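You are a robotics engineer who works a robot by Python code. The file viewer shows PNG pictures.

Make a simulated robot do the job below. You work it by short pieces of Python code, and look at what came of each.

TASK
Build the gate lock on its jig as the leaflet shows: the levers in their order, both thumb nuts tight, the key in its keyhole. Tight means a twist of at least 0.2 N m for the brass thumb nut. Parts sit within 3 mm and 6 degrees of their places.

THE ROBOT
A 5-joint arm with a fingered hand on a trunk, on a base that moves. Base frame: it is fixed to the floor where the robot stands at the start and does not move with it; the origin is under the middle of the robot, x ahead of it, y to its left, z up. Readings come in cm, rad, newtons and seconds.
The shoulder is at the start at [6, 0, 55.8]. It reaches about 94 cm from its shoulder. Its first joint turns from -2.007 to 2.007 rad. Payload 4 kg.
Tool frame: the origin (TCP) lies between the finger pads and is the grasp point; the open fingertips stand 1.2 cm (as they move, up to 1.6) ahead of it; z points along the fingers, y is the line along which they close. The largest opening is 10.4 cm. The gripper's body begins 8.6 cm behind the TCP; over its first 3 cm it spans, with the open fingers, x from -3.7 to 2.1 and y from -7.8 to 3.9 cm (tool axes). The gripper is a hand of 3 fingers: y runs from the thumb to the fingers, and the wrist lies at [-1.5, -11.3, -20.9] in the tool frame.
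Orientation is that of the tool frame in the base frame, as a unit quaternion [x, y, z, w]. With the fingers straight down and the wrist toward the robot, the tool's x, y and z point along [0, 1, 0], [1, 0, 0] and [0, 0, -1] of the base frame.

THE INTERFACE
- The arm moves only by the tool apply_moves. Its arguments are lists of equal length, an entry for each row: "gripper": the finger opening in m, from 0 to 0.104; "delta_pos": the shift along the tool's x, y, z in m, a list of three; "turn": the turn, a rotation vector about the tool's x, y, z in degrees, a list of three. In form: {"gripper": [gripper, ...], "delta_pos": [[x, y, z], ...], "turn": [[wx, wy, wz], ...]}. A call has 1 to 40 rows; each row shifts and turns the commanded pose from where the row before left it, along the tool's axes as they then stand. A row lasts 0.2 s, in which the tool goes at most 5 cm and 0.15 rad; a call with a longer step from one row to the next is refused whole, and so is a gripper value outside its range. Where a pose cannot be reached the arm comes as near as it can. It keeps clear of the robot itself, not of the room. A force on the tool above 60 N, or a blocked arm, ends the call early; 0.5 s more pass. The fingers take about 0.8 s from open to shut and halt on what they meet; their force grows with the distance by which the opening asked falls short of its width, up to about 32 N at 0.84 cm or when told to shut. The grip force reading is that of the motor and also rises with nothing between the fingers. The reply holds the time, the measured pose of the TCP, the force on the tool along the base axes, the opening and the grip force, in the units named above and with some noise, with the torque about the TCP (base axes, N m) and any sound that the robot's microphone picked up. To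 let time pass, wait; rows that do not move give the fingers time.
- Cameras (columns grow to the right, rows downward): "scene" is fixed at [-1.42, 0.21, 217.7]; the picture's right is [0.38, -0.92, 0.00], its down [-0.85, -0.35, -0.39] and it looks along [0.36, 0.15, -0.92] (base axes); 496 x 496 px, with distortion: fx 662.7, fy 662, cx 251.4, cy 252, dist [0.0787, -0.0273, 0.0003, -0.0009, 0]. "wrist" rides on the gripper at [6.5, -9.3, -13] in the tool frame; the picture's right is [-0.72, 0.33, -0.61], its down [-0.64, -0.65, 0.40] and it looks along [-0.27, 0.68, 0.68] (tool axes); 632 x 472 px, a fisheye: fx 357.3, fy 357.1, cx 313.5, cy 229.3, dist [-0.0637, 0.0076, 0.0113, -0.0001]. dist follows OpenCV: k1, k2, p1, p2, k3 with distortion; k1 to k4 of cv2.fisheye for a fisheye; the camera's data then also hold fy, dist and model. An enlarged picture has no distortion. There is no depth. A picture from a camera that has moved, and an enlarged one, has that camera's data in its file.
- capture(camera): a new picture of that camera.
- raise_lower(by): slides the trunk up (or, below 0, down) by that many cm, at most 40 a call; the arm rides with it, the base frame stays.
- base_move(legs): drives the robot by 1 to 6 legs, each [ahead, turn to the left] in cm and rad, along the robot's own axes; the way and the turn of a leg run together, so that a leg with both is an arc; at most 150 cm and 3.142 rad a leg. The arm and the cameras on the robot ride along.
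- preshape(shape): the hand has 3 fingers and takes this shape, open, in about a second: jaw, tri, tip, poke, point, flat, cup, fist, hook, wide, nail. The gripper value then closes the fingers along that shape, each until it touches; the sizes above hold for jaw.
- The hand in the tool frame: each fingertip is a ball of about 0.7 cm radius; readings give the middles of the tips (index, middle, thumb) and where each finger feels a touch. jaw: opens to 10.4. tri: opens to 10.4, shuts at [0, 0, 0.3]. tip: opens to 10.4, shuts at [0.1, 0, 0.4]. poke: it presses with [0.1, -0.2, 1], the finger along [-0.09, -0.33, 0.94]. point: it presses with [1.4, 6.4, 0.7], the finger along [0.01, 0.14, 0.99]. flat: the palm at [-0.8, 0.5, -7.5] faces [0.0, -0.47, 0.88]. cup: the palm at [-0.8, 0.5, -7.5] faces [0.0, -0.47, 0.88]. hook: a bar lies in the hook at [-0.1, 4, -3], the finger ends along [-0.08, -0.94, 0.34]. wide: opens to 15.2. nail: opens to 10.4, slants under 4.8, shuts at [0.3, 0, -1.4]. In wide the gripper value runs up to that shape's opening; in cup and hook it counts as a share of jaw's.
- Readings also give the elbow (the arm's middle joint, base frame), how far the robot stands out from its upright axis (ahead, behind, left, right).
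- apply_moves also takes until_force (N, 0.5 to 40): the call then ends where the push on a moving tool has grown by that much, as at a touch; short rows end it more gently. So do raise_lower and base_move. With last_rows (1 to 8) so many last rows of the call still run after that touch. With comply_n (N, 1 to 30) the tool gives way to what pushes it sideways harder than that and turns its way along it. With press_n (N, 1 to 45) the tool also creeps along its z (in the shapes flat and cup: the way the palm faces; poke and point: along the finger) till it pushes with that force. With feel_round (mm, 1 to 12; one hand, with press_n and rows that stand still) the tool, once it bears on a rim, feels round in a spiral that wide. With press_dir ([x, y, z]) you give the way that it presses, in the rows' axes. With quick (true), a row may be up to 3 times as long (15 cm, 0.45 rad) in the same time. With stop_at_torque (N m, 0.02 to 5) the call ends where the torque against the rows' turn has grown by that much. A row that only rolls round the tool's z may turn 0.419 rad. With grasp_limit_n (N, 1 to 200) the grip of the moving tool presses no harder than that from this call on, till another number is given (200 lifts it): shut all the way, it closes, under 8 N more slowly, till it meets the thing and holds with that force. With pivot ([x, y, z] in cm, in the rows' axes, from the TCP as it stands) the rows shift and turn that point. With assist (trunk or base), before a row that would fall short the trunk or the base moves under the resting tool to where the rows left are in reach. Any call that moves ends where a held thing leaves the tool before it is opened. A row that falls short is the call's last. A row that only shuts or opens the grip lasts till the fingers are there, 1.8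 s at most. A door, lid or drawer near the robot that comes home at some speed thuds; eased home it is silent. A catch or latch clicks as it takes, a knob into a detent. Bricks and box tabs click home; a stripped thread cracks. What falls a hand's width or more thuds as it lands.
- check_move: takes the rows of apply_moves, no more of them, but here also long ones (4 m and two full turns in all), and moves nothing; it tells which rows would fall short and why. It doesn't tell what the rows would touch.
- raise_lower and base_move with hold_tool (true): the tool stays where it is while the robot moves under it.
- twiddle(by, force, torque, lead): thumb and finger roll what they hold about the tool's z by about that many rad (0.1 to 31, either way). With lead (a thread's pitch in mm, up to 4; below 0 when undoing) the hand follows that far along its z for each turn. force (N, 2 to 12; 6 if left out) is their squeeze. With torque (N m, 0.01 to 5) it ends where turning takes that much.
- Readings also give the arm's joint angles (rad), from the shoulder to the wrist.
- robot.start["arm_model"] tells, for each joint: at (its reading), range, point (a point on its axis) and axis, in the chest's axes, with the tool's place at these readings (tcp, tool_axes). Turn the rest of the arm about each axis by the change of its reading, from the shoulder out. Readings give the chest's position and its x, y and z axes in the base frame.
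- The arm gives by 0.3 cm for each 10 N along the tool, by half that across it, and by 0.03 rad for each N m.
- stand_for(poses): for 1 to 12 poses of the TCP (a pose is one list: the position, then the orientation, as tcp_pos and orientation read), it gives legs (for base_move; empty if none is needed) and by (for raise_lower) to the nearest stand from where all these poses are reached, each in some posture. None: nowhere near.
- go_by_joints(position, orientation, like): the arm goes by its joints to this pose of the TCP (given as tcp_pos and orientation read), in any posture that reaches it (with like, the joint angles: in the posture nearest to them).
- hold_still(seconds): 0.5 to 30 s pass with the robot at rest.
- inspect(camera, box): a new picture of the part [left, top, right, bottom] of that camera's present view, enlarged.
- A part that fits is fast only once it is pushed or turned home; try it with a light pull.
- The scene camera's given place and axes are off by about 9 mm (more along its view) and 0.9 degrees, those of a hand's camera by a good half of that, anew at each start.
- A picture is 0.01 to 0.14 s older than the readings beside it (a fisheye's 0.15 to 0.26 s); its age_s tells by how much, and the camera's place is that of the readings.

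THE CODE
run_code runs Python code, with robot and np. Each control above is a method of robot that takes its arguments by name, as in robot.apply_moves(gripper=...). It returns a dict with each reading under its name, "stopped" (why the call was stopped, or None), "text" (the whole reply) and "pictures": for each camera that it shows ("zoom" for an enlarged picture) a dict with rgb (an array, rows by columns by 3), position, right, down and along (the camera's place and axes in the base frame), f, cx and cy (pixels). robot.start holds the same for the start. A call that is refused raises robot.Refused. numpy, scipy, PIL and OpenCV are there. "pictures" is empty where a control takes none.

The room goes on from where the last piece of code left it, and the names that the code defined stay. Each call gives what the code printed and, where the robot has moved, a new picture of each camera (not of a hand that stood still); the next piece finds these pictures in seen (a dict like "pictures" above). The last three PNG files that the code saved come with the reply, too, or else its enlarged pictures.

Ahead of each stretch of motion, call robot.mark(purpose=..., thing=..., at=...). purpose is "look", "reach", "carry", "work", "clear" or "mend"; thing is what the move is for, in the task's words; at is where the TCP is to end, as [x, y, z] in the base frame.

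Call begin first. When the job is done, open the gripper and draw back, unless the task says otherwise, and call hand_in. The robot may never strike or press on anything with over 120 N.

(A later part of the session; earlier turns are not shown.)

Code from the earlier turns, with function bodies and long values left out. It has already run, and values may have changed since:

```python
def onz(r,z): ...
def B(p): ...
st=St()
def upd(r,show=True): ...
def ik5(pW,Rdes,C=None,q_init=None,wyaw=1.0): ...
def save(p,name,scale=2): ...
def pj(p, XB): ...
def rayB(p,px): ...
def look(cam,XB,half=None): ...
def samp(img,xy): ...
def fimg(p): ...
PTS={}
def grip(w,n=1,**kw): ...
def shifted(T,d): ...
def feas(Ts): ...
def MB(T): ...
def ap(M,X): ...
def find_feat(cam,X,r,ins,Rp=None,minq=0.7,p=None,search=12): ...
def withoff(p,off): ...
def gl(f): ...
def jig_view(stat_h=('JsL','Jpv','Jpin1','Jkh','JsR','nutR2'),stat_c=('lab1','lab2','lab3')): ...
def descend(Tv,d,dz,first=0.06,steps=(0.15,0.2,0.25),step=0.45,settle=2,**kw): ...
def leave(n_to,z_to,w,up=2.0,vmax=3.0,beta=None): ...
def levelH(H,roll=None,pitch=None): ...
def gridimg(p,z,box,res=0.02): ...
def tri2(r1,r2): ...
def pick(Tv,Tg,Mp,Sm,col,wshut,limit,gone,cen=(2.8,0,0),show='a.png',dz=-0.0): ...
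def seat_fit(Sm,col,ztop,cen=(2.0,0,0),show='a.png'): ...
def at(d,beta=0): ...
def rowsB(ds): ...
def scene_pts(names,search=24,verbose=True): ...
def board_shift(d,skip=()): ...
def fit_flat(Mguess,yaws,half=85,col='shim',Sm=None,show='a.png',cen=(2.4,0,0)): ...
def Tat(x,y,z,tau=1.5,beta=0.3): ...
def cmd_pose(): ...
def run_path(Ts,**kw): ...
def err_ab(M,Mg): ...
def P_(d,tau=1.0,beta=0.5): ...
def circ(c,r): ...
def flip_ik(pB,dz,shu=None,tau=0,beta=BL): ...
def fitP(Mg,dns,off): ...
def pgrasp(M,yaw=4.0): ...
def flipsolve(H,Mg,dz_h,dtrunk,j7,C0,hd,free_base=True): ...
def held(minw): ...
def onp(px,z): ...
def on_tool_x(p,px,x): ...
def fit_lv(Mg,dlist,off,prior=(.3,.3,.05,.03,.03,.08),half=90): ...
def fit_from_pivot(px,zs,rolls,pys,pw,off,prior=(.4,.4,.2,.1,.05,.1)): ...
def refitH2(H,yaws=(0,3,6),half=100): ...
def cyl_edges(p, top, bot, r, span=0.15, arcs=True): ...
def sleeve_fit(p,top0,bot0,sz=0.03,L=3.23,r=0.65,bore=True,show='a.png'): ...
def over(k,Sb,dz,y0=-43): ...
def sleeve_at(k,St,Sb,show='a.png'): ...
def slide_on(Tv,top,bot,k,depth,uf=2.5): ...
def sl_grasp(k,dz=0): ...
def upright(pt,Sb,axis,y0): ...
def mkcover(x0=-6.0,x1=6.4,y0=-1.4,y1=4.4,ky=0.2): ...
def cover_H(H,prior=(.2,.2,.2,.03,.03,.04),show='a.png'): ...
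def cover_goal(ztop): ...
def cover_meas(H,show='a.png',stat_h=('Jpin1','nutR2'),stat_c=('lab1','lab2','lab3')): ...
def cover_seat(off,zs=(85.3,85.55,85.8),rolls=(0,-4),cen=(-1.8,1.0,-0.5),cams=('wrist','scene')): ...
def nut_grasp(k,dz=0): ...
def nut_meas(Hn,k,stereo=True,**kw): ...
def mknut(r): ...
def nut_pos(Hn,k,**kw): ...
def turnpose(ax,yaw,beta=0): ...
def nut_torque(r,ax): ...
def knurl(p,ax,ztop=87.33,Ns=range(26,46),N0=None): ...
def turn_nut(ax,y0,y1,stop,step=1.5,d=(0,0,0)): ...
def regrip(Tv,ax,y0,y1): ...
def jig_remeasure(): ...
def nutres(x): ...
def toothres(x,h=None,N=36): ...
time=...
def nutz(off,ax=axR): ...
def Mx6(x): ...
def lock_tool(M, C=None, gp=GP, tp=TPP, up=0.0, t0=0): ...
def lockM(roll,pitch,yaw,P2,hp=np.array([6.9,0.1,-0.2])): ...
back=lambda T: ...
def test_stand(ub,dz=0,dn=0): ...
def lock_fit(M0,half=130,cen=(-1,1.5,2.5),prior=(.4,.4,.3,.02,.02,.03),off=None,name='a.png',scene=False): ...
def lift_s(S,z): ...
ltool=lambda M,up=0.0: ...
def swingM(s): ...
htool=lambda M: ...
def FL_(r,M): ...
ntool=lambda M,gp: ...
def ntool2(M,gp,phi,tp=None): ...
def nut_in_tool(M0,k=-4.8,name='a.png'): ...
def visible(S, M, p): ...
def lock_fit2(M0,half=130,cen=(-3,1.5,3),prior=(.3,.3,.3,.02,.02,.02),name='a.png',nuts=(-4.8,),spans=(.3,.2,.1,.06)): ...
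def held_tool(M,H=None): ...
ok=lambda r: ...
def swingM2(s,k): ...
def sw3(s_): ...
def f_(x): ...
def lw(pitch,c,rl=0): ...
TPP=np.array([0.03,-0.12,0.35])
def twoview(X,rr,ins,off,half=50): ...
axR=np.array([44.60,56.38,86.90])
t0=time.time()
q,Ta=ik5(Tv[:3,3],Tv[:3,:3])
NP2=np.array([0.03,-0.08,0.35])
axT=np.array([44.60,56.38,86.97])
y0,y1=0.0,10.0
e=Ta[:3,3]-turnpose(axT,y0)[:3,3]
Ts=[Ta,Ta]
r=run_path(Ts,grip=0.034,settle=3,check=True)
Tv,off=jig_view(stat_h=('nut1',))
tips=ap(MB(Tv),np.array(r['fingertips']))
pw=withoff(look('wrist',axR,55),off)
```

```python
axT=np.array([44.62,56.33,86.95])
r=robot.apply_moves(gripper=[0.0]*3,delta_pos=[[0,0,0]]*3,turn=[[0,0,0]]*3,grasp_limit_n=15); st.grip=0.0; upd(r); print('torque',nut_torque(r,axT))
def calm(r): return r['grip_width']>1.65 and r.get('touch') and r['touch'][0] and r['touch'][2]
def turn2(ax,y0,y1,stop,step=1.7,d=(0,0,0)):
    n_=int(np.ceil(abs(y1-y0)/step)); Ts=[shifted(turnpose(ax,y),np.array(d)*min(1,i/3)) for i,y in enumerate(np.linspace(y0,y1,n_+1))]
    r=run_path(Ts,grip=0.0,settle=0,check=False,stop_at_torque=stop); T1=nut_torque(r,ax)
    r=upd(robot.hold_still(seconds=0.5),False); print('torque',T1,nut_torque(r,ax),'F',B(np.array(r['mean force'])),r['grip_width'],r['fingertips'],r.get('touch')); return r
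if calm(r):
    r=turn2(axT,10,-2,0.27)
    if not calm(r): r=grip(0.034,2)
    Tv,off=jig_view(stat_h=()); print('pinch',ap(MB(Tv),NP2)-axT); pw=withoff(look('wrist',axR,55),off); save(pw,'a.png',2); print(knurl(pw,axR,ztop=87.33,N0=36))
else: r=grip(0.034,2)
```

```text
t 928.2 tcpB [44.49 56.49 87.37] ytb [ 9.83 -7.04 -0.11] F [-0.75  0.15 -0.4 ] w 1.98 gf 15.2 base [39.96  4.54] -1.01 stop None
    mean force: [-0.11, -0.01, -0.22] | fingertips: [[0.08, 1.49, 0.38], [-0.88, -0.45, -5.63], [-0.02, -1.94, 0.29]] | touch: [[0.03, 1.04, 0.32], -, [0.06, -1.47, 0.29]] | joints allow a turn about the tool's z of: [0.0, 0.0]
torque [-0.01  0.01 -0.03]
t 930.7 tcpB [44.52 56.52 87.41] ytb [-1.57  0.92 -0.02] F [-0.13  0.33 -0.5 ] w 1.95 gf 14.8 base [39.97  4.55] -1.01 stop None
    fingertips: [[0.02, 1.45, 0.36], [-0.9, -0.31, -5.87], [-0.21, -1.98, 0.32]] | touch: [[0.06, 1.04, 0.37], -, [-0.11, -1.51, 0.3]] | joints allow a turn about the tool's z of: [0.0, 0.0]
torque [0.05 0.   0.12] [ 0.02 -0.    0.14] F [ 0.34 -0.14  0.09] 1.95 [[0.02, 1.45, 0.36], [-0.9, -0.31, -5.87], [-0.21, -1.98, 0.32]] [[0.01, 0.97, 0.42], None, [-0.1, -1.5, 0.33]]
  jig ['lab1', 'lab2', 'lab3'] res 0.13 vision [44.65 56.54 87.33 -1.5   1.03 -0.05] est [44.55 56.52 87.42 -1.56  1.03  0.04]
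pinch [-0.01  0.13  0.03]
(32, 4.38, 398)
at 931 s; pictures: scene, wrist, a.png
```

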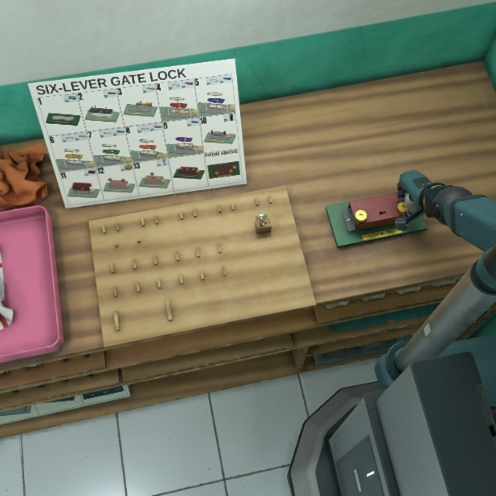

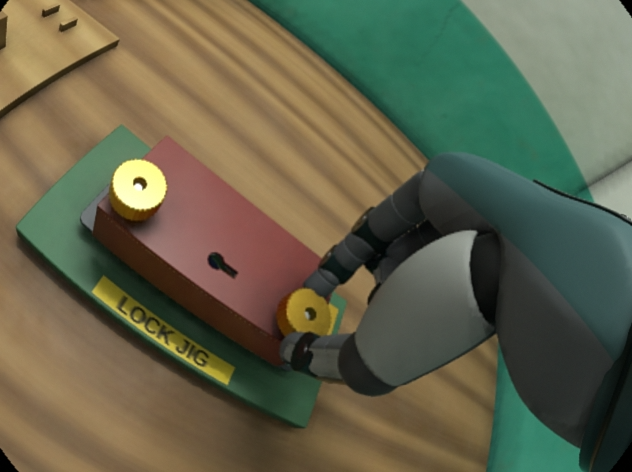

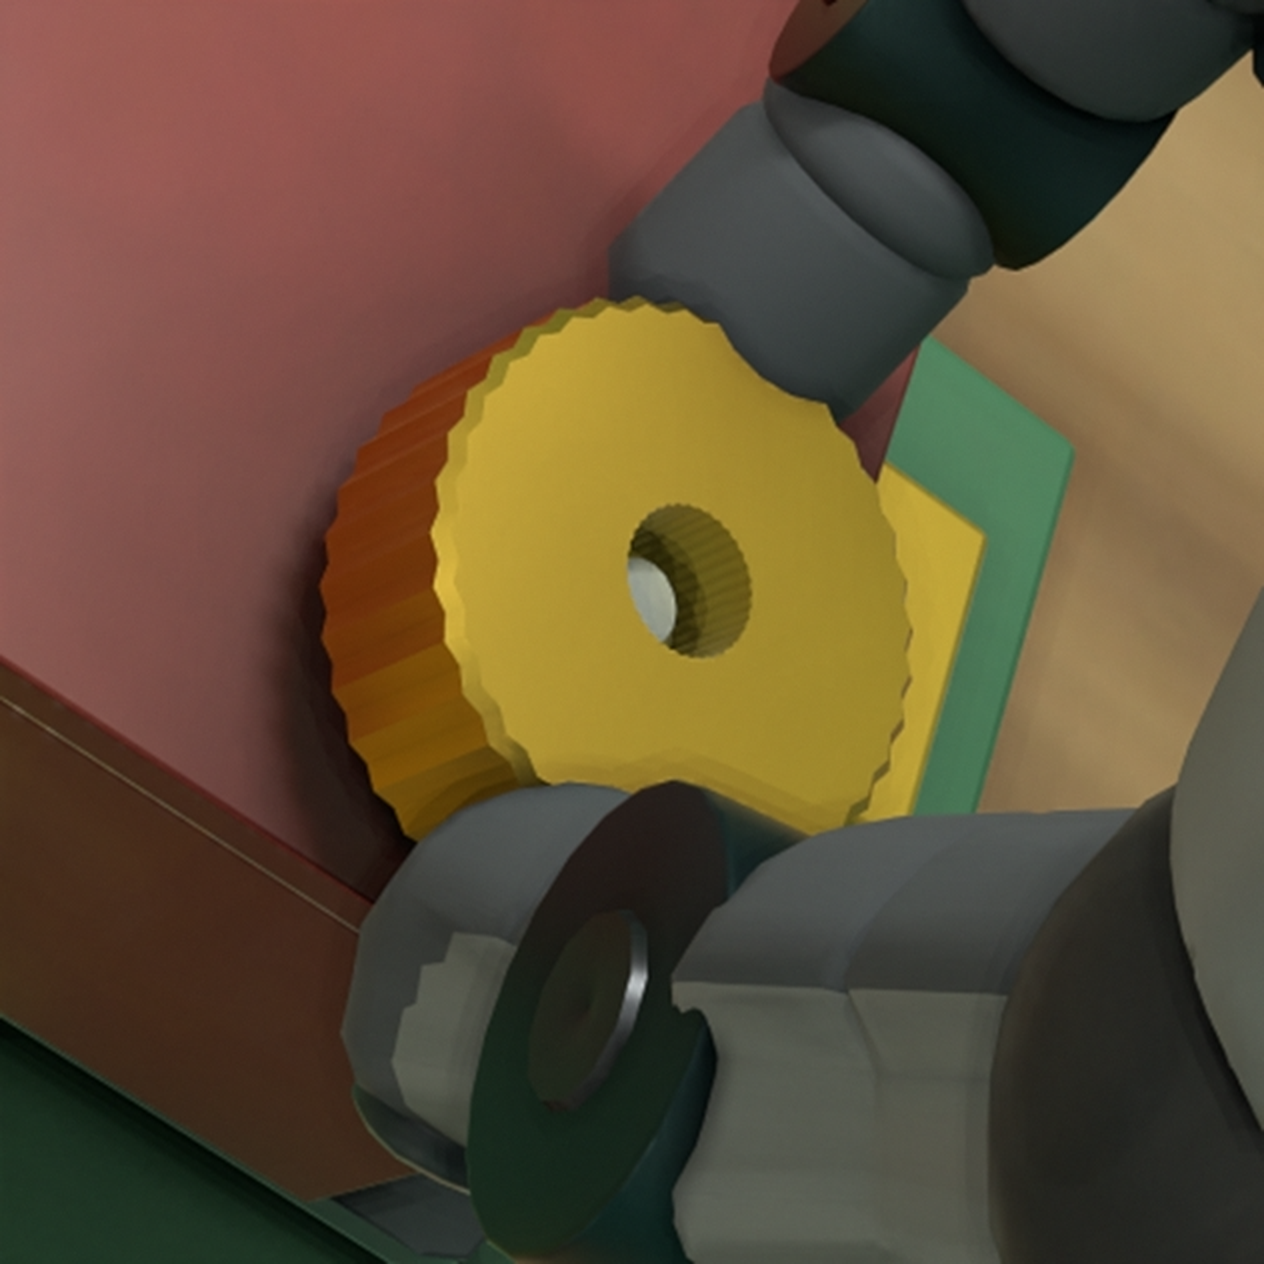

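```python
def knurl2(p,ax,ztop=87.33,rng=((-25,20),(-95,-25)),N=36):
    # phase of the teeth on the side that faces the camera, and on the far side
    o=rayB(p,np.array([p['cx'],p['cy']]))[0]; a0=np.arctan2(o[1]-ax[1],o[0]-ax[0]); f=find_feat('wrist',np.r_[ax[:2],ztop],0.32,0,p=p,search=18,minq=0.4)
    c=onz(rayB(p,f[1]),ztop); out=[]
    from scipy.ndimage import gaussian_filter1d as gf
    for lo,hi in ((135,225),(-55,45)):
        a=np.radians(np.linspace(lo,hi,500)); rr=np.linspace(1.17,1.30,9)
        P=c+np.stack([rr[None]*np.cos(a)[:,None],rr[None]*np.sin(a)[:,None],np.zeros((len(a),len(rr)))-0.03],-1)
        im=samp(fimg(p),pj(p,P.reshape(-1,3)).reshape(len(a),len(rr),2)); L=(im[...,1]-im[...,2]).mean(1); L=L-gf(L,30)
        Z=np.sum(L*np.exp(-1j*N*a)); out.append((round(float(np.degrees(-np.angle(Z)/N)),1),round(abs(Z))))
    return out
print(knurl2(pw,axT))
r=turn2(axT,-2,-13,0.16)
if not calm(r): r=grip(0.034,2)
Tv,off=jig_view(stat_h=()); print('pinch',ap(MB(Tv),NP2)-axT); pw=withoff(look('wrist',axR,55),off); save(pw,'a.png',2); print(knurl2(pw,axT))
```

```text
[(4.0, 1356), (-3.5, 577)]
t 933.0 tcpB [44.71 56.42 87.46] ytb [-12.77   8.84   0.04] F [ 1.95 -1.22 -0.6 ] w 1.95 gf 15.2 base [39.99  4.54] -1.01 stop None
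    fingertips: [[0.02, 1.45, 0.36], [-0.9, -0.31, -5.87], [-0.04, -2.01, 0.23]] | touch: [[-0.07, 0.91, 0.38], -, [-0.02, -1.52, 0.27]] | joints allow a turn about the tool's z of: [0.0, 0.0]
torque [0.03 0.01 0.17] [0.03 0.03 0.15] F [ 2.19 -0.69 -0.21] 1.92 [[0.02, 1.45, 0.36], [-0.9, -0.31, -5.87], [0.01, -1.93, 0.38]] [[-0.03, 1.02, 0.41], None, [0.09, -1.52, 0.26]]
  jig ['lab1', 'lab2', 'lab3'] res 0.16 vision [ 44.69  56.51  87.36 -12.61   8.95  -0.06] est [ 44.65  56.41  87.46 -12.74   8.92   0.01]
pinch [-0.03  0.13  0.07]
[(-4.1, 1794), (-2.4, 522)]
at 933 s; pictures: scene, wrist, a.png
```

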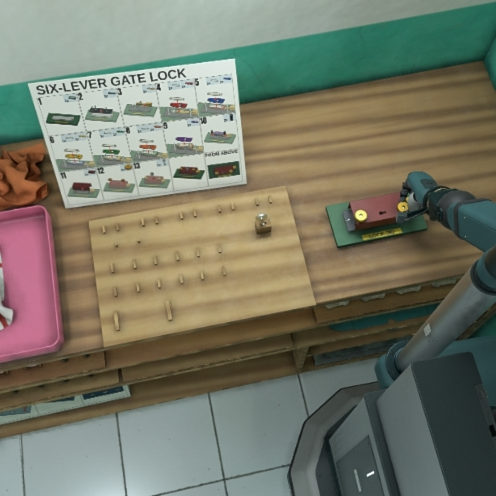

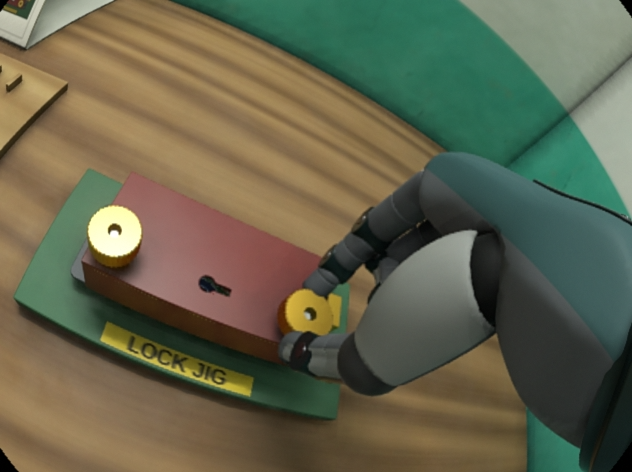

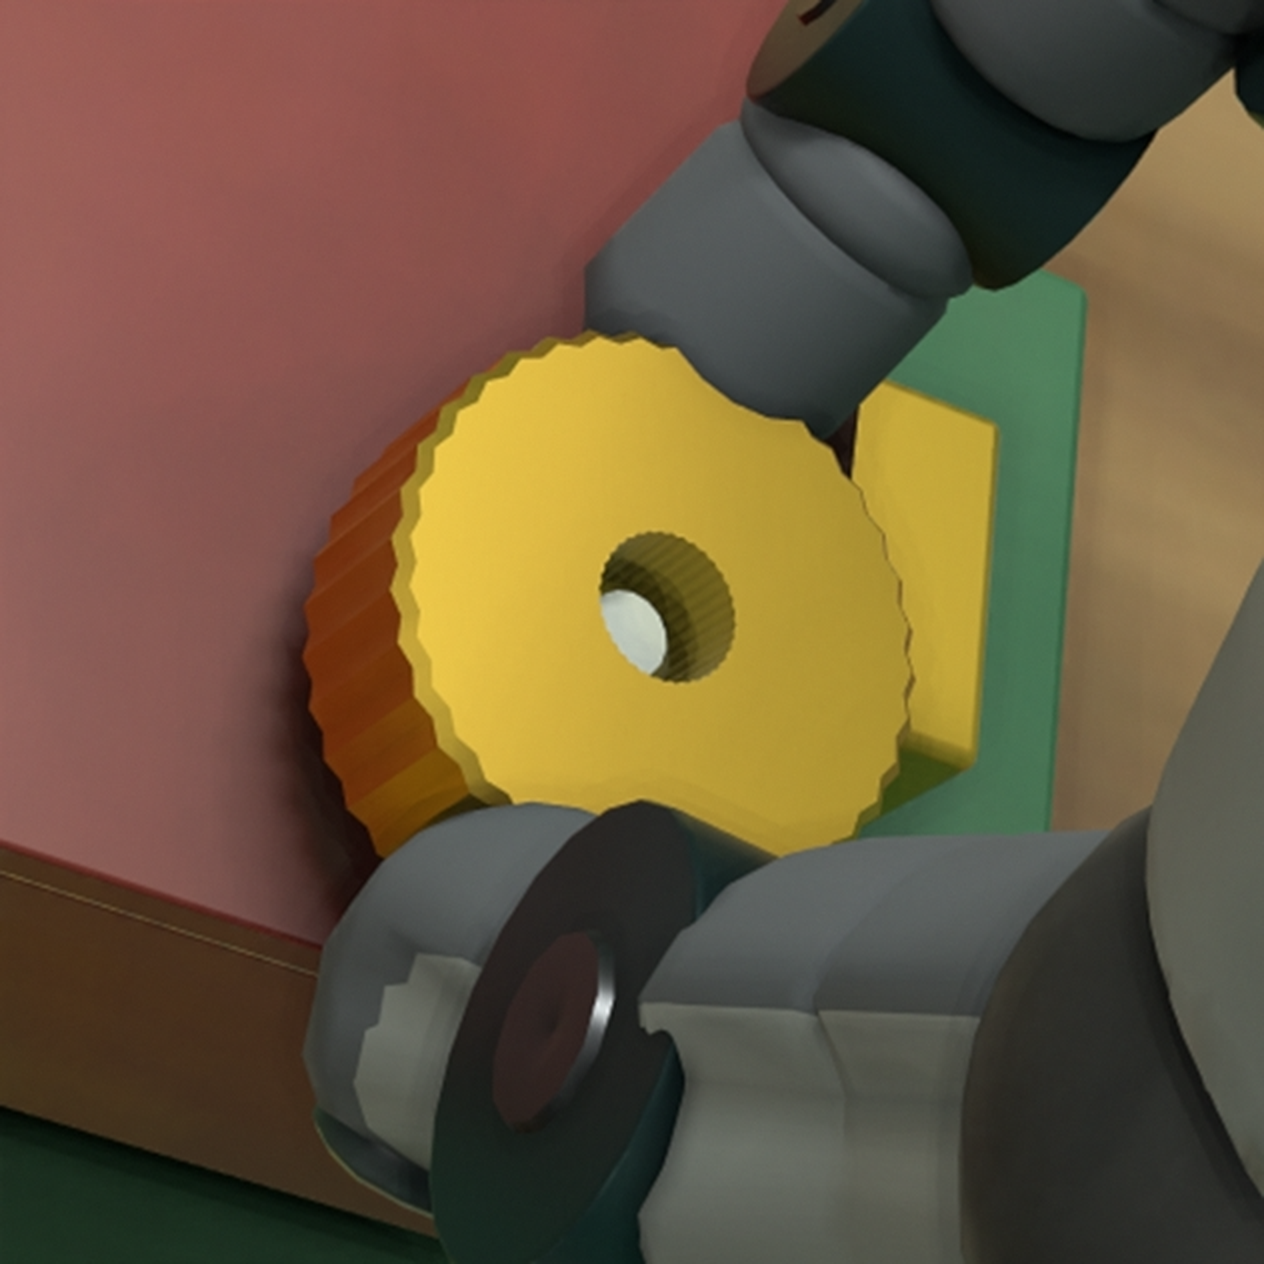

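```python
r=turn2(axT,-13,-25,0.14,step=2.0,d=(0.03,-0.02,-0.03))
if not calm(r): r=grip(0.034,2)
Tv,off=jig_view(stat_h=()); print('pinch',ap(MB(Tv),NP2)-axT); pw=withoff(look('wrist',axR,55),off); save(pw,'a.png',1); print(knurl2(pw,axT))
```

```text
t 934.9 tcpB [44.58 56.39 87.54] ytb [-24.44  18.37  -0.22] F [-5.74  2.6   0.6 ] w 1.91 gf 15.0 base [39.92  4.55] -0.99 stop None
    fingertips: [[0.06, 1.56, 0.41], [-0.9, -0.31, -5.87], [0.38, -1.95, 0.37]] | touch: [[-0.03, 1.17, 0.29], -, [0.34, -1.36, 0.21]] | joints allow a turn about the tool's z of: [0.0, 0.0]
torque [0.03 0.01 0.13] [ 0.01 -0.04  0.14] F [-6.    2.15 -0.68] 1.92 [[0.06, 1.56, 0.41], [-0.9, -0.31, -5.87], [0.38, -1.95, 0.37]] [[-0.12, 1.18, 0.28], None, [0.31, -1.36, 0.24]]
  jig ['lab1', 'lab2', 'lab3'] res 0.21 vision [ 44.56  56.53  87.37 -24.44  18.52  -0.32] est [ 44.61  56.39  87.55 -24.56  18.52  -0.29]
pinch [-0.22  0.18  0.1 ]
[(1.3, 2090), (2.3, 977)]
at 935 s; pictures: scene, wrist, a.png
```

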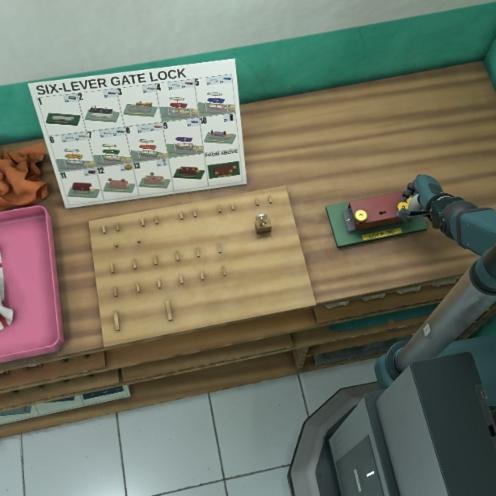

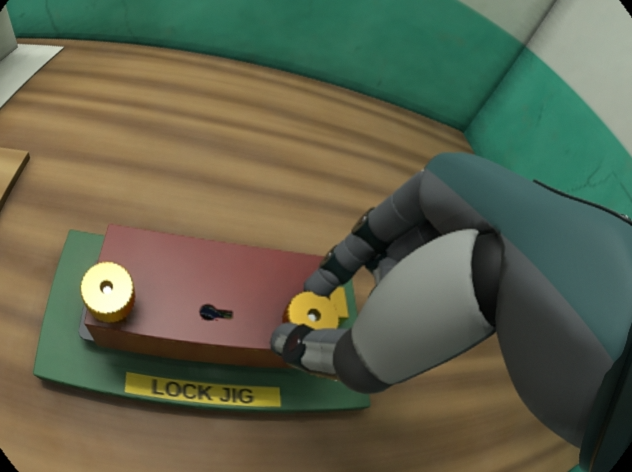

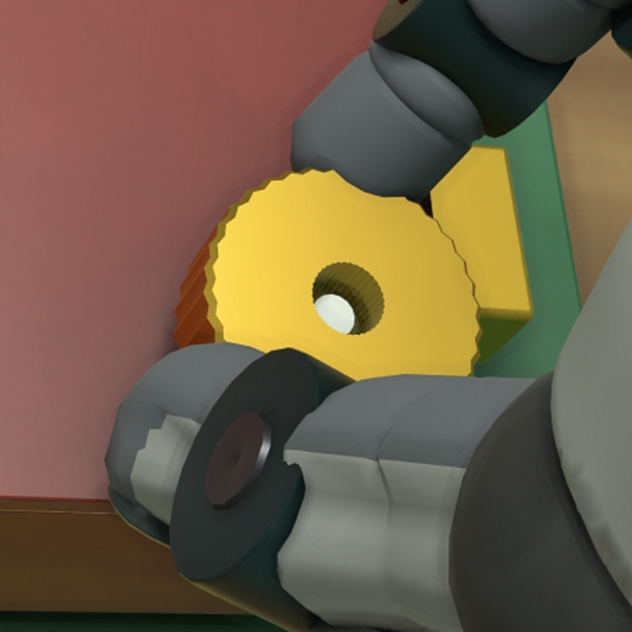

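```python
robot.mark(purpose='reach',thing='second thumb nut',at=turnpose(axT,11)[:3,3].tolist())
q,Ta=ik5(Tv[:3,3],Tv[:3,:3]); Ta[:3,3]=Tv[:3,3]
NP2=np.array([-0.15,-0.1,0.35])
Ts=[Ta,Ta,Ta]+feas([shifted(Ta,[0,0,.6])])+[shifted(turnpose(axT,y),[0,0,z]) for y,z in ((-21,1.4),(-16,2.1),(-10,2.7),(-4,3.1),(2,3.3),(7,3.3),(11,3.3))]
Ts=Ts[:4]+feas(Ts[4:])
r=run_path(Ts,grip=0.036,settle=1)
r=upd(robot.preshape(shape='jaw')); st.grip=0.104
Tv,off=jig_view(stat_h=()); print(twoview(np.r_[axT[:2],87.33],.32,0,off),twoview(PTS['nut1'],.32,0,off)); pw=withoff(look('wrist',axR,55),off); save(pw,'a.png',1); print(knurl2(pw,axT))
```

```text
t 939.1 tcpB [44.77 56.07 90.75] ytb [10.8  -7.71  0.05] F [ 0.4   0.58 -0.6 ] w 3.87 gf 0.0 base [40.09  4.51] -1.0 stop None
    fingertips: [[0.03, 2.54, 0.37], [-0.94, -0.37, -4.69], [-0.04, -2.66, 0.37]] | joints allow a turn about the tool's z of: [0.0, 0.0]
t 940.0 tcpB [44.78 56.09 90.74] ytb [10.91 -7.71  0.06] F [ 0.22 -0.39  0.4 ] w 10.05 gf 0.0 base [40.    4.41] -1.01 stop None
    fingertips: [[0.58, 5.76, 0.26], [-1.17, 5.12, 0.39], [0.0, -5.79, 0.18]]
  jig ['lab1', 'lab2', 'lab3'] res 0.16 vision [44.76 56.28 90.54 10.92 -7.79  0.01] est [44.73 56.11 90.7  10.78 -7.75  0.13]
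{'w': array([44.61, 56.29, 87.33]), 's': array([44.62, 56.3 , 87.33]), 'tri': array([44.64, 56.33, 87.26]), 'gap': np.float64(0.0)} {'w': array([35.01, 56.24, 87.33]), 's': array([35.01, 56.25, 87.33]), 'tri': array([35.01, 56.25, 87.32]), 'gap': np.float64(0.01)}
[(2.7, 1237), (4.0, 659)]
at 940 s; pictures: scene, wrist, a.png
```

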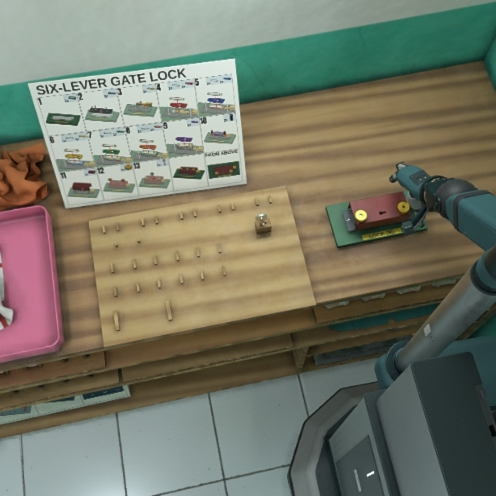

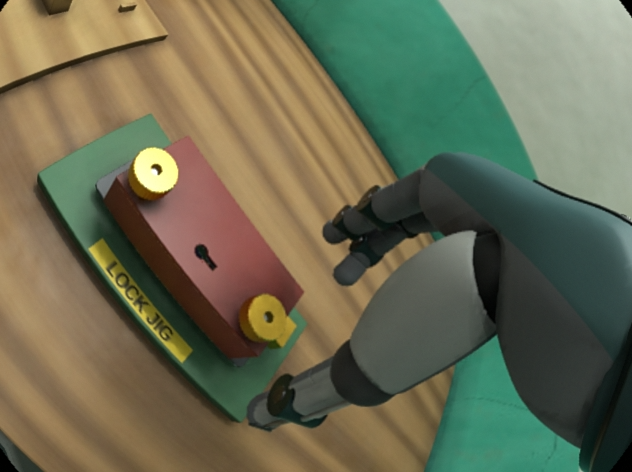

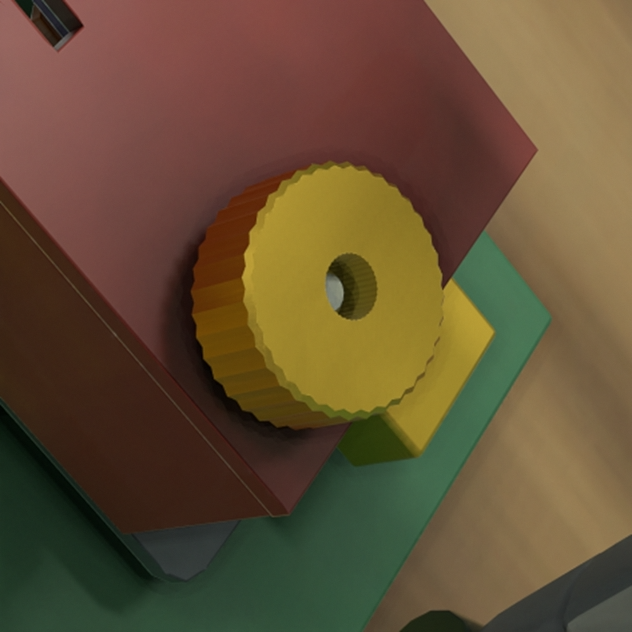

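```python
axT=np.array([44.62,56.31,86.94]); NP2=np.array([-0.13,-0.13,0.35])
e=axT-ap(MB(Tv),NP2); print(e)
r=descend(Tv,e[:2],-e[2],first=0.3,steps=(0.5,0.6),step=0.5,settle=3,grip=0.036)
Tv,off=jig_view(stat_h=()); tips=ap(MB(Tv),np.array(r['fingertips'])); print('pinch',ap(MB(Tv),NP2)-axT,'tips',tips-axT,r.get('touch'),'axis in tool',ap(np.linalg.inv(MB(Tv)),axT))
pw=withoff(look('wrist',axR,55),off); save(pw,'a.png',2); print(knurl2(pw,axT))
```

```text
[-0.34  0.13 -3.27]
t 942.7 tcpB [44.39 56.43 87.4 ] ytb [10.91 -7.56 -0.01] F [ 0.31  0.27 -0.7 ] w 3.8 gf 0.1 base [40.    4.42] -1.01 stop None
    mean force: [-0.1, 0.12, -0.04] | fingertips: [[0.6, 2.54, 0.41], [-1.05, 2.56, 0.41], [0.08, -2.69, 0.31]] | joints allow a turn about the tool's z of: [0.0, 0.0]
  jig ['lab1', 'lab2', 'lab3'] res 0.2 vision [44.46 56.42 87.27 11.01 -7.68  0.01] est [44.35 56.39 87.42 11.02 -7.61 -0.06]
pinch [0.03 0.02 0.  ] tips [[-1.18  2.5  -0.15]
 [ 0.42  2.83  0.07]
 [ 0.31 -2.54  0.01]] None axis in tool [-0.09 -0.14  0.35]
[(3.0, 1014), (3.2, 1041)]
at 943 s; pictures: scene, wrist, a.png
```

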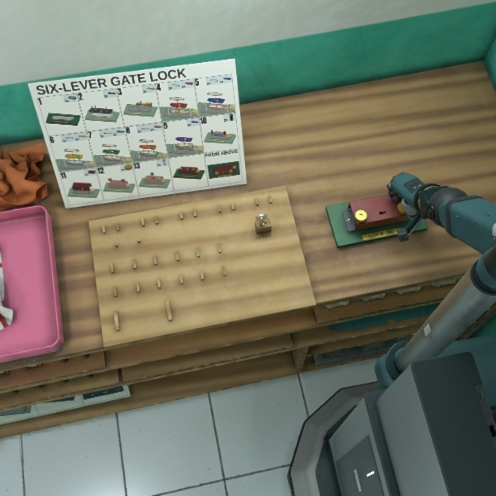

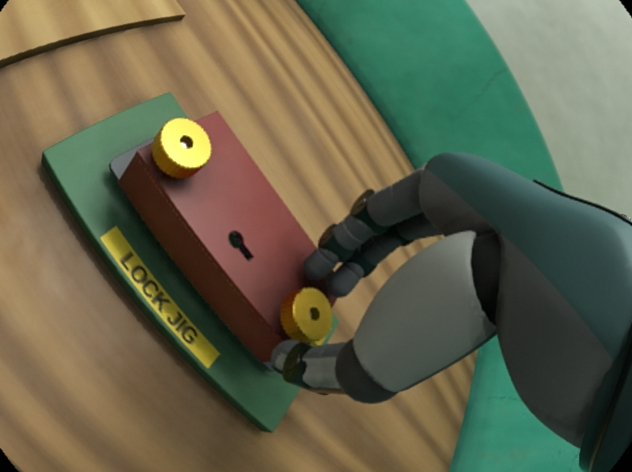

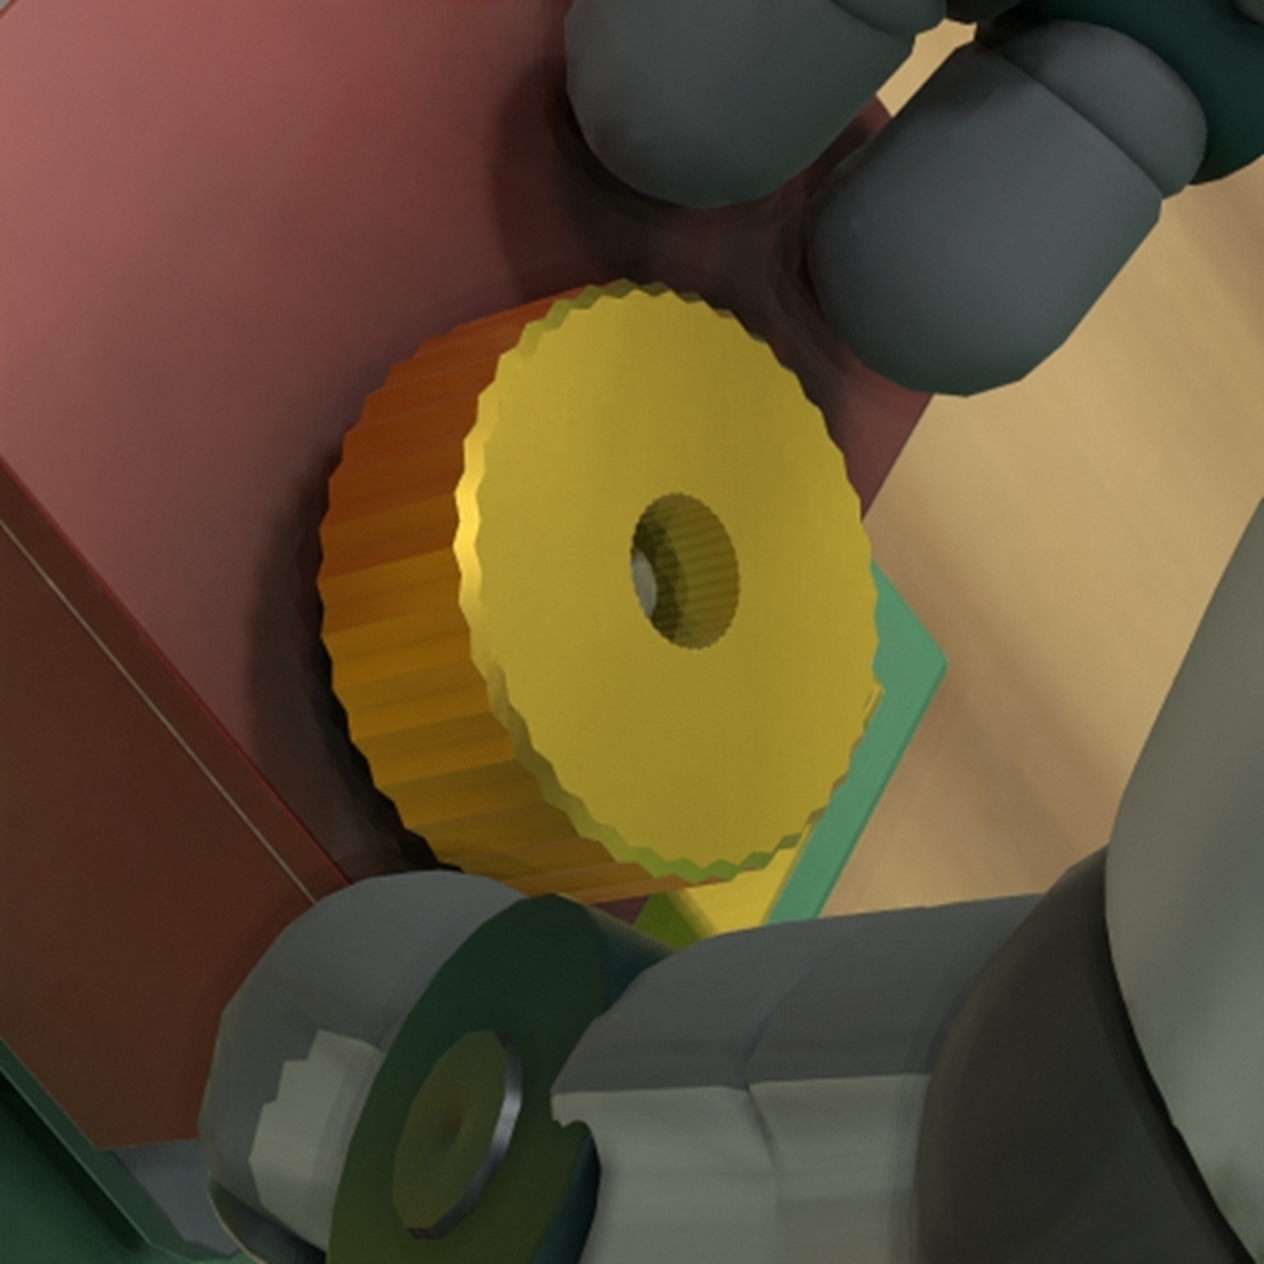

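```python
robot.mark(purpose='work',thing='second thumb nut',at=turnpose(axT,-11)[:3,3].tolist())
r=robot.apply_moves(gripper=[0.036,0.0,0.0,0.0],delta_pos=rowsB([np.array([0,0,0.1])])+[[0,0,0]]*3,turn=[[0,0,0]]*4,grasp_limit_n=26); st.grip=0.0; upd(r); print('torque',nut_torque(r,axT))
def calm3(r,w=1.4): return r['grip_width']>w and r.get('touch') and all(t is not None for t in r['touch']) and np.linalg.norm(r['contact_force'])<10
if calm3(r):
    w0=r['grip_width']; r=turn2(axT,11,-1,0.28)
    if not calm3(r,w0-0.22): r=grip(0.036,2)
else: r=grip(0.036,2)
Tv,off=jig_view(stat_h=()); tips=ap(MB(Tv),np.array(r['fingertips'])); print('pinch',ap(MB(Tv),NP2)-axT,'tips',tips-axT); pw=withoff(look('wrist',axR,55),off); save(pw,'a.png',2); print(knurl2(pw,axT))
```

```text
t 944.8 tcpB [44.3  56.22 87.5 ] ytb [10.92 -7.41 -0.07] F [-0.94  0.04  0.6 ] w 1.87 gf 21.2 base [40.    4.42] -1.0 stop None
    mean force: [-0.21, 0.66, 0.14] | fingertips: [[0.6, 1.27, 0.37], [-1.06, 1.25, 0.32], [0.08, -1.95, 0.29]] | touch: [[0.54, 0.91, 0.38], [-0.82, 1.01, 0.3], [-0.03, -1.46, 0.28]] | joints allow a turn about the tool's z of: [0.0, 0.0]
torque [-0.01  0.02 -0.06]
t 946.7 tcpB [44.3  56.44 87.49] ytb [-0.64  0.57 -0.09] F [-4.91 -1.85  0.8 ] w 1.66 gf 25.7 base [39.96  4.42] -1.0 stop None
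    fingertips: [[0.49, 1.31, 0.38], [-1.11, 1.39, 0.23], [-0.38, -1.92, 0.27]] | touch: [[0.24, 0.85, 0.41], [-0.87, 0.98, 0.26], [-0.3, -1.36, 0.19]] | joints allow a turn about the tool's z of: [0.0, 0.0]
torque [ 0.02 -0.05  0.11] [0.   0.   0.14] F [-4.56 -1.43 -0.06] 1.62 [[0.49, 1.31, 0.38], [-1.11, 1.39, 0.23], [-0.21, -1.9, 0.2]] [[0.29, 0.87, 0.38], [-0.93, 1.01, 0.26], [-0.2, -1.4, 0.16]]
t 948.8 tcpB [44.31 56.46 87.47] ytb [-0.64  0.57 -0.09] F [-0.1   0.56 -0.5 ] w 3.78 gf 0.1 base [40.    4.42] -1.0 stop None
    mean force: [-0.22, 0.03, 0.04] | fingertips: [[0.58, 2.49, 0.36], [-1.04, 2.57, 0.49], [-0.03, -2.6, 0.16]] | joints allow a turn about the tool's z of: [0.0, 0.0]
  jig ['lab1', 'lab2', 'lab3'] res 0.19 vision [44.29 56.49 87.34 -0.55  0.61 -0.15] est [44.29 56.38 87.47 -0.56  0.59 -0.1 ]
pinch [-0.2   0.05  0.05] tips [[-0.89  2.68  0.05]
 [ 0.73  2.75 -0.1 ]
 [-0.33 -2.42  0.23]]
[(2.5, 1196), (4.0, 644)]
at 949 s; pictures: scene, wrist, a.png
```

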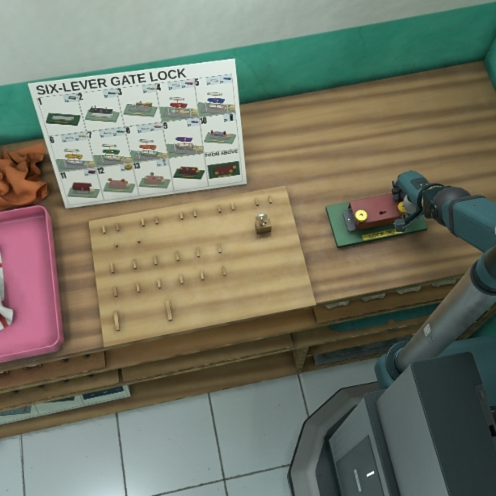

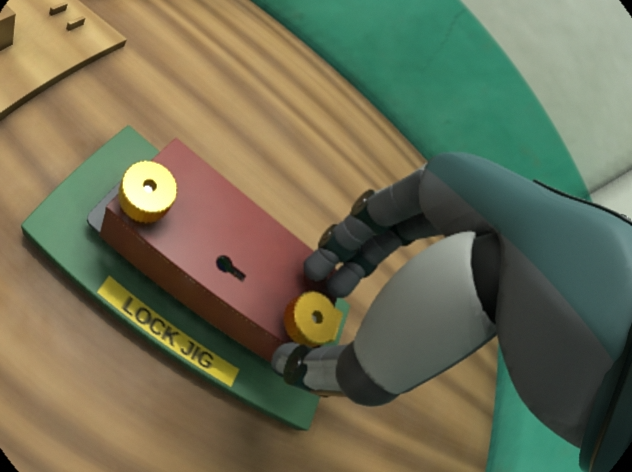

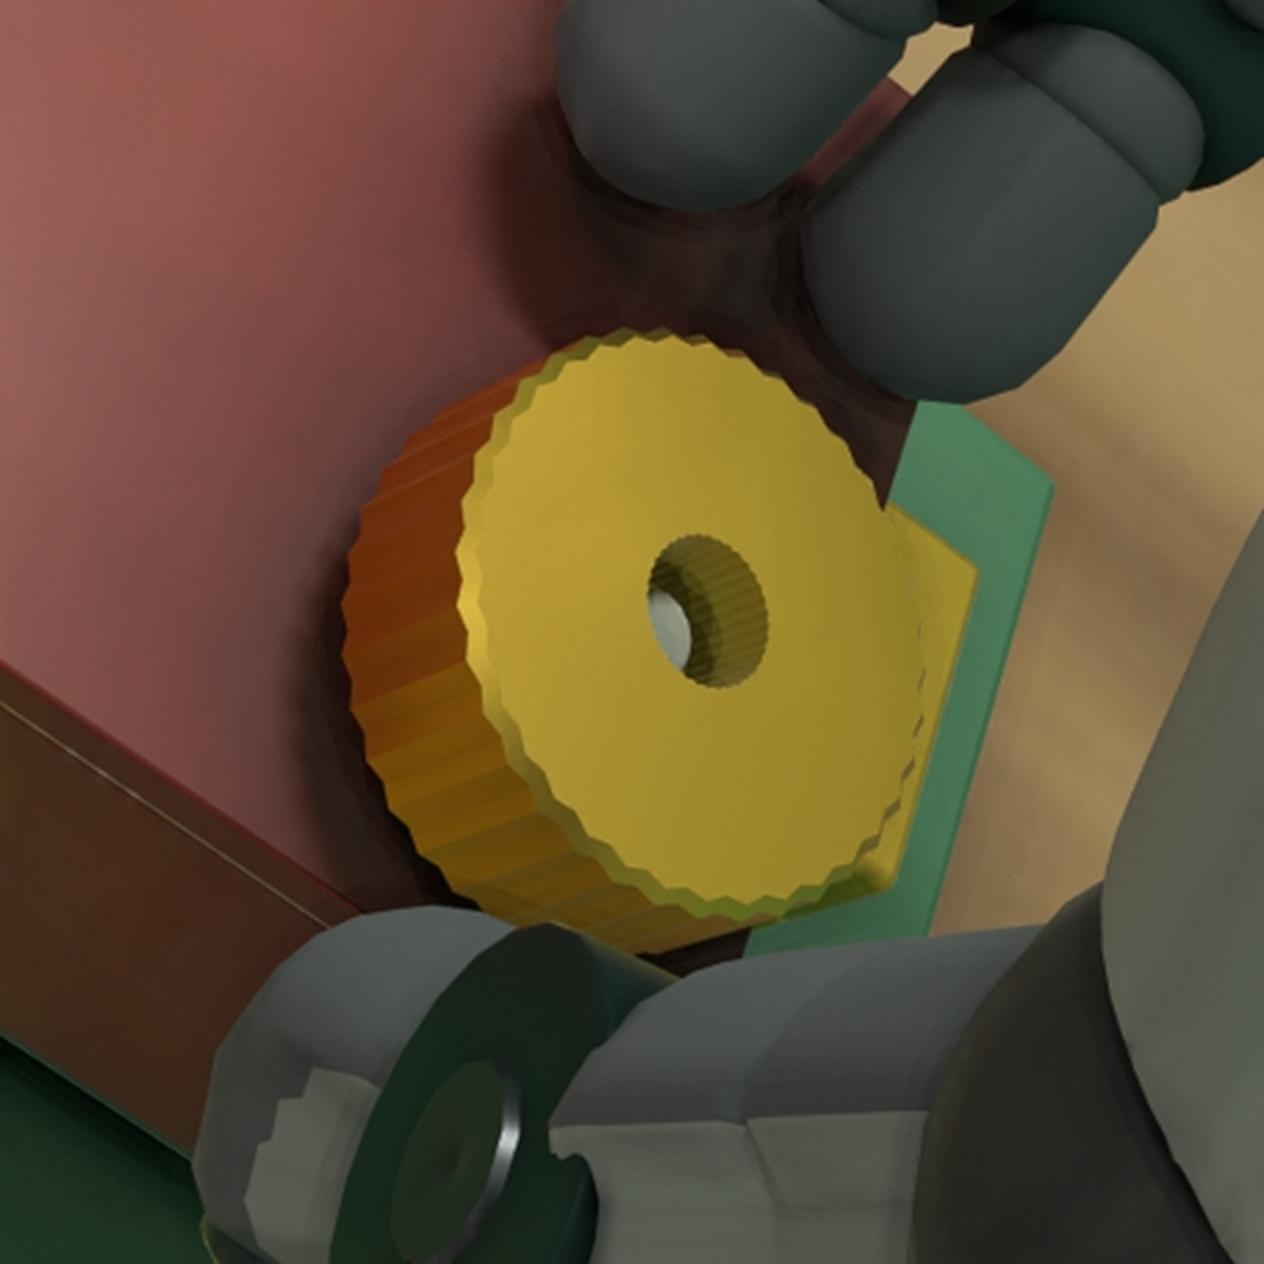

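```python
def swing_back(Tv,ax,y0,y1,w=0.036):
    n_=int(np.ceil(abs(y1-y0)/4.5)); q,Ta=ik5(Tv[:3,3],Tv[:3,:3]); Ta[:3,3]=Tv[:3,3]
    e=Ta[:3,3]-turnpose(ax,y0)[:3,3]; Ts=[Ta]+([Ta] if st.grip<0.01 else [])
    for i,y in enumerate(np.linspace(y0,y1,n_+1)[1:]):
        T=turnpose(ax,y); T[:3,3]+=e*(1-(i+1)/n_); Ts.append(T)
    r=run_path(Ts,grip=w,settle=3,check=True)
    Tv,off=jig_view(stat_h=()); tips=ap(MB(Tv),np.array(r['fingertips'])); print('pinch',ap(MB(Tv),NP2)-ax,'tips',(tips-ax).round(2).tolist(),r.get('touch'),'axis in tool',ap(np.linalg.inv(MB(Tv)),ax))
    pw=withoff(look('wrist',ax,55),off); save(pw,'a.png',1); print(knurl2(pw,ax)); return Tv
axT=np.array([44.62,56.31,86.98])
Tv=swing_back(Tv,axT,-0.6,14)
```

```text
t 950.3 tcpB [44.62 56.25 87.38] ytb [14.09 -9.87 -0.18] F [0.14 0.39 0.5 ] w 3.79 gf 0.1 base [40.    4.41] -1.01 stop None
    mean force: [0.16, 0.1, -0.15] | fingertips: [[0.58, 2.49, 0.36], [-1.04, 2.57, 0.49], [-0.03, -2.6, 0.16]] | joints allow a turn about the tool's z of: [0.0, 0.0]
  jig ['lab1', 'lab2', 'lab3'] res 0.36 vision [ 44.56  56.43  87.27  14.09 -10.05  -0.12] est [44.57 56.28 87.41 13.95 -9.99 -0.29]
pinch [ 0.15  0.04 -0.03] tips [[-1.16, 2.41, -0.16], [0.39, 2.88, -0.0], [0.63, -2.39, 0.13]] None axis in tool [ 0.02 -0.13  0.29]
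[(2.9, 905), (2.9, 988)]
at 950 s; pictures: scene, wrist, a.png
```

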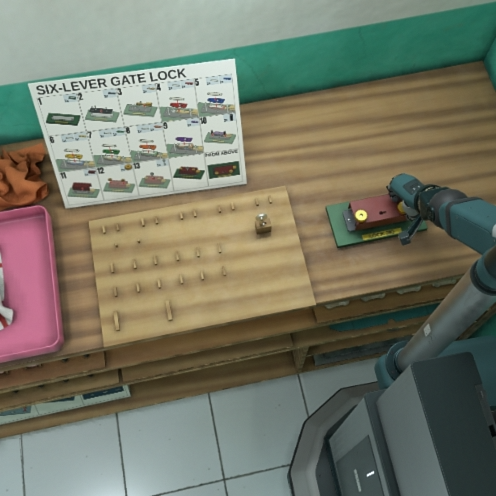

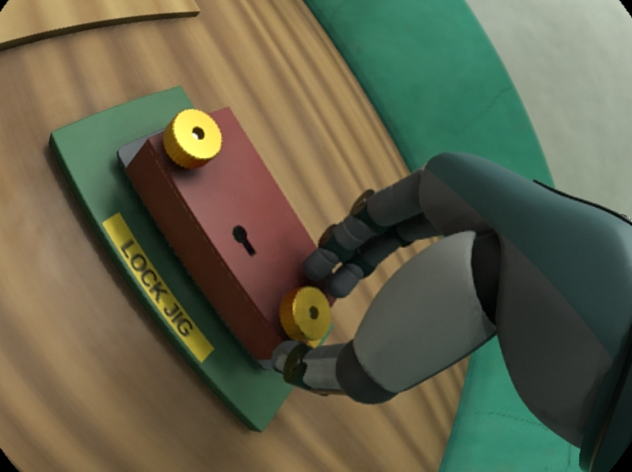

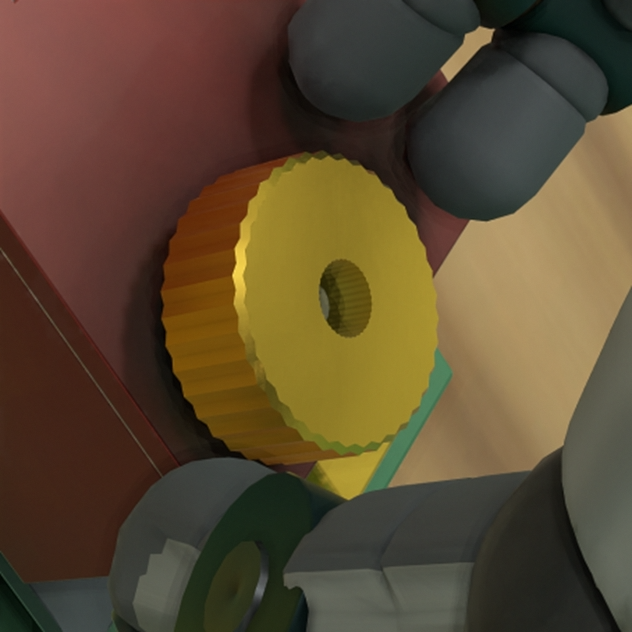

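```python
r=robot.apply_moves(gripper=[0.0]*4,delta_pos=[[0,0,0]]*4,turn=[[0,0,0]]*4,grasp_limit_n=26); st.grip=0.0; upd(r); t_0=nut_torque(r,axT)[2]; print('torque',t_0)
if calm3(r):
    r=turn2(axT,14,-16,0.30-min(t_0,0),step=2.0,d=(-0.1,0,0))
    if not calm3(r,1.4): r=grip(0.036,2)
else: r=grip(0.036,2)
Tv,off=jig_view(stat_h=()); tips=ap(MB(Tv),np.array(r['fingertips'])); print('pinch',ap(MB(Tv),NP2)-axT,'tips',tips-axT); pw=withoff(look('wrist',axR,55),off); save(pw,'a.png',2); print(knurl2(pw,axT))
```

```text
t 952.2 tcpB [44.52 56.23 87.54] ytb [ 14.08 -10.01  -0.11] F [-1.61 -2.17 -0.6 ] w 1.09 gf 23.7 base [40.01  4.4 ] -1.01 stop None
    mean force: [0.3, -0.28, 0.19] | fingertips: [[0.91, 1.03, 0.31], [-1.1, 1.0, 0.26], [-0.28, -1.28, 0.13]] | touch: [[0.89, 0.95, 0.24], [-0.89, 0.89, 0.51], [-0.35, -1.19, 0.08]] | joints allow a turn about the tool's z of: [0.0, 0.0]
torque 0.03
t 953.7 tcpB [44.51 56.25 87.44] ytb [ 14.04 -10.02  -0.12] F [0.26 0.55 0.3 ] w 3.63 gf 0.0 base [40.    4.41] -1.01 stop None
    mean force: [-1.03, -0.19, -0.52] | fingertips: [[0.62, 2.54, 0.43], [-1.23, 2.52, 0.36], [0.0, -2.56, 0.26]] | joints allow a turn about the tool's z of: [0.0, 0.0]
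  jig ['lab1', 'lab2', 'lab3'] res 0.38 vision [44.55 56.39 87.31 14.08 -9.89 -0.27] est [44.57 56.24 87.44 13.95 -9.95 -0.12]
pinch [0.14 0.   0.01] tips [[-1.21  2.42 -0.18]
 [ 0.55  2.83  0.2 ]
 [ 0.6  -2.39  0.07]]
[(3.7, 923), (3.6, 1006)]
at 954 s; pictures: scene, wrist, a.png
```

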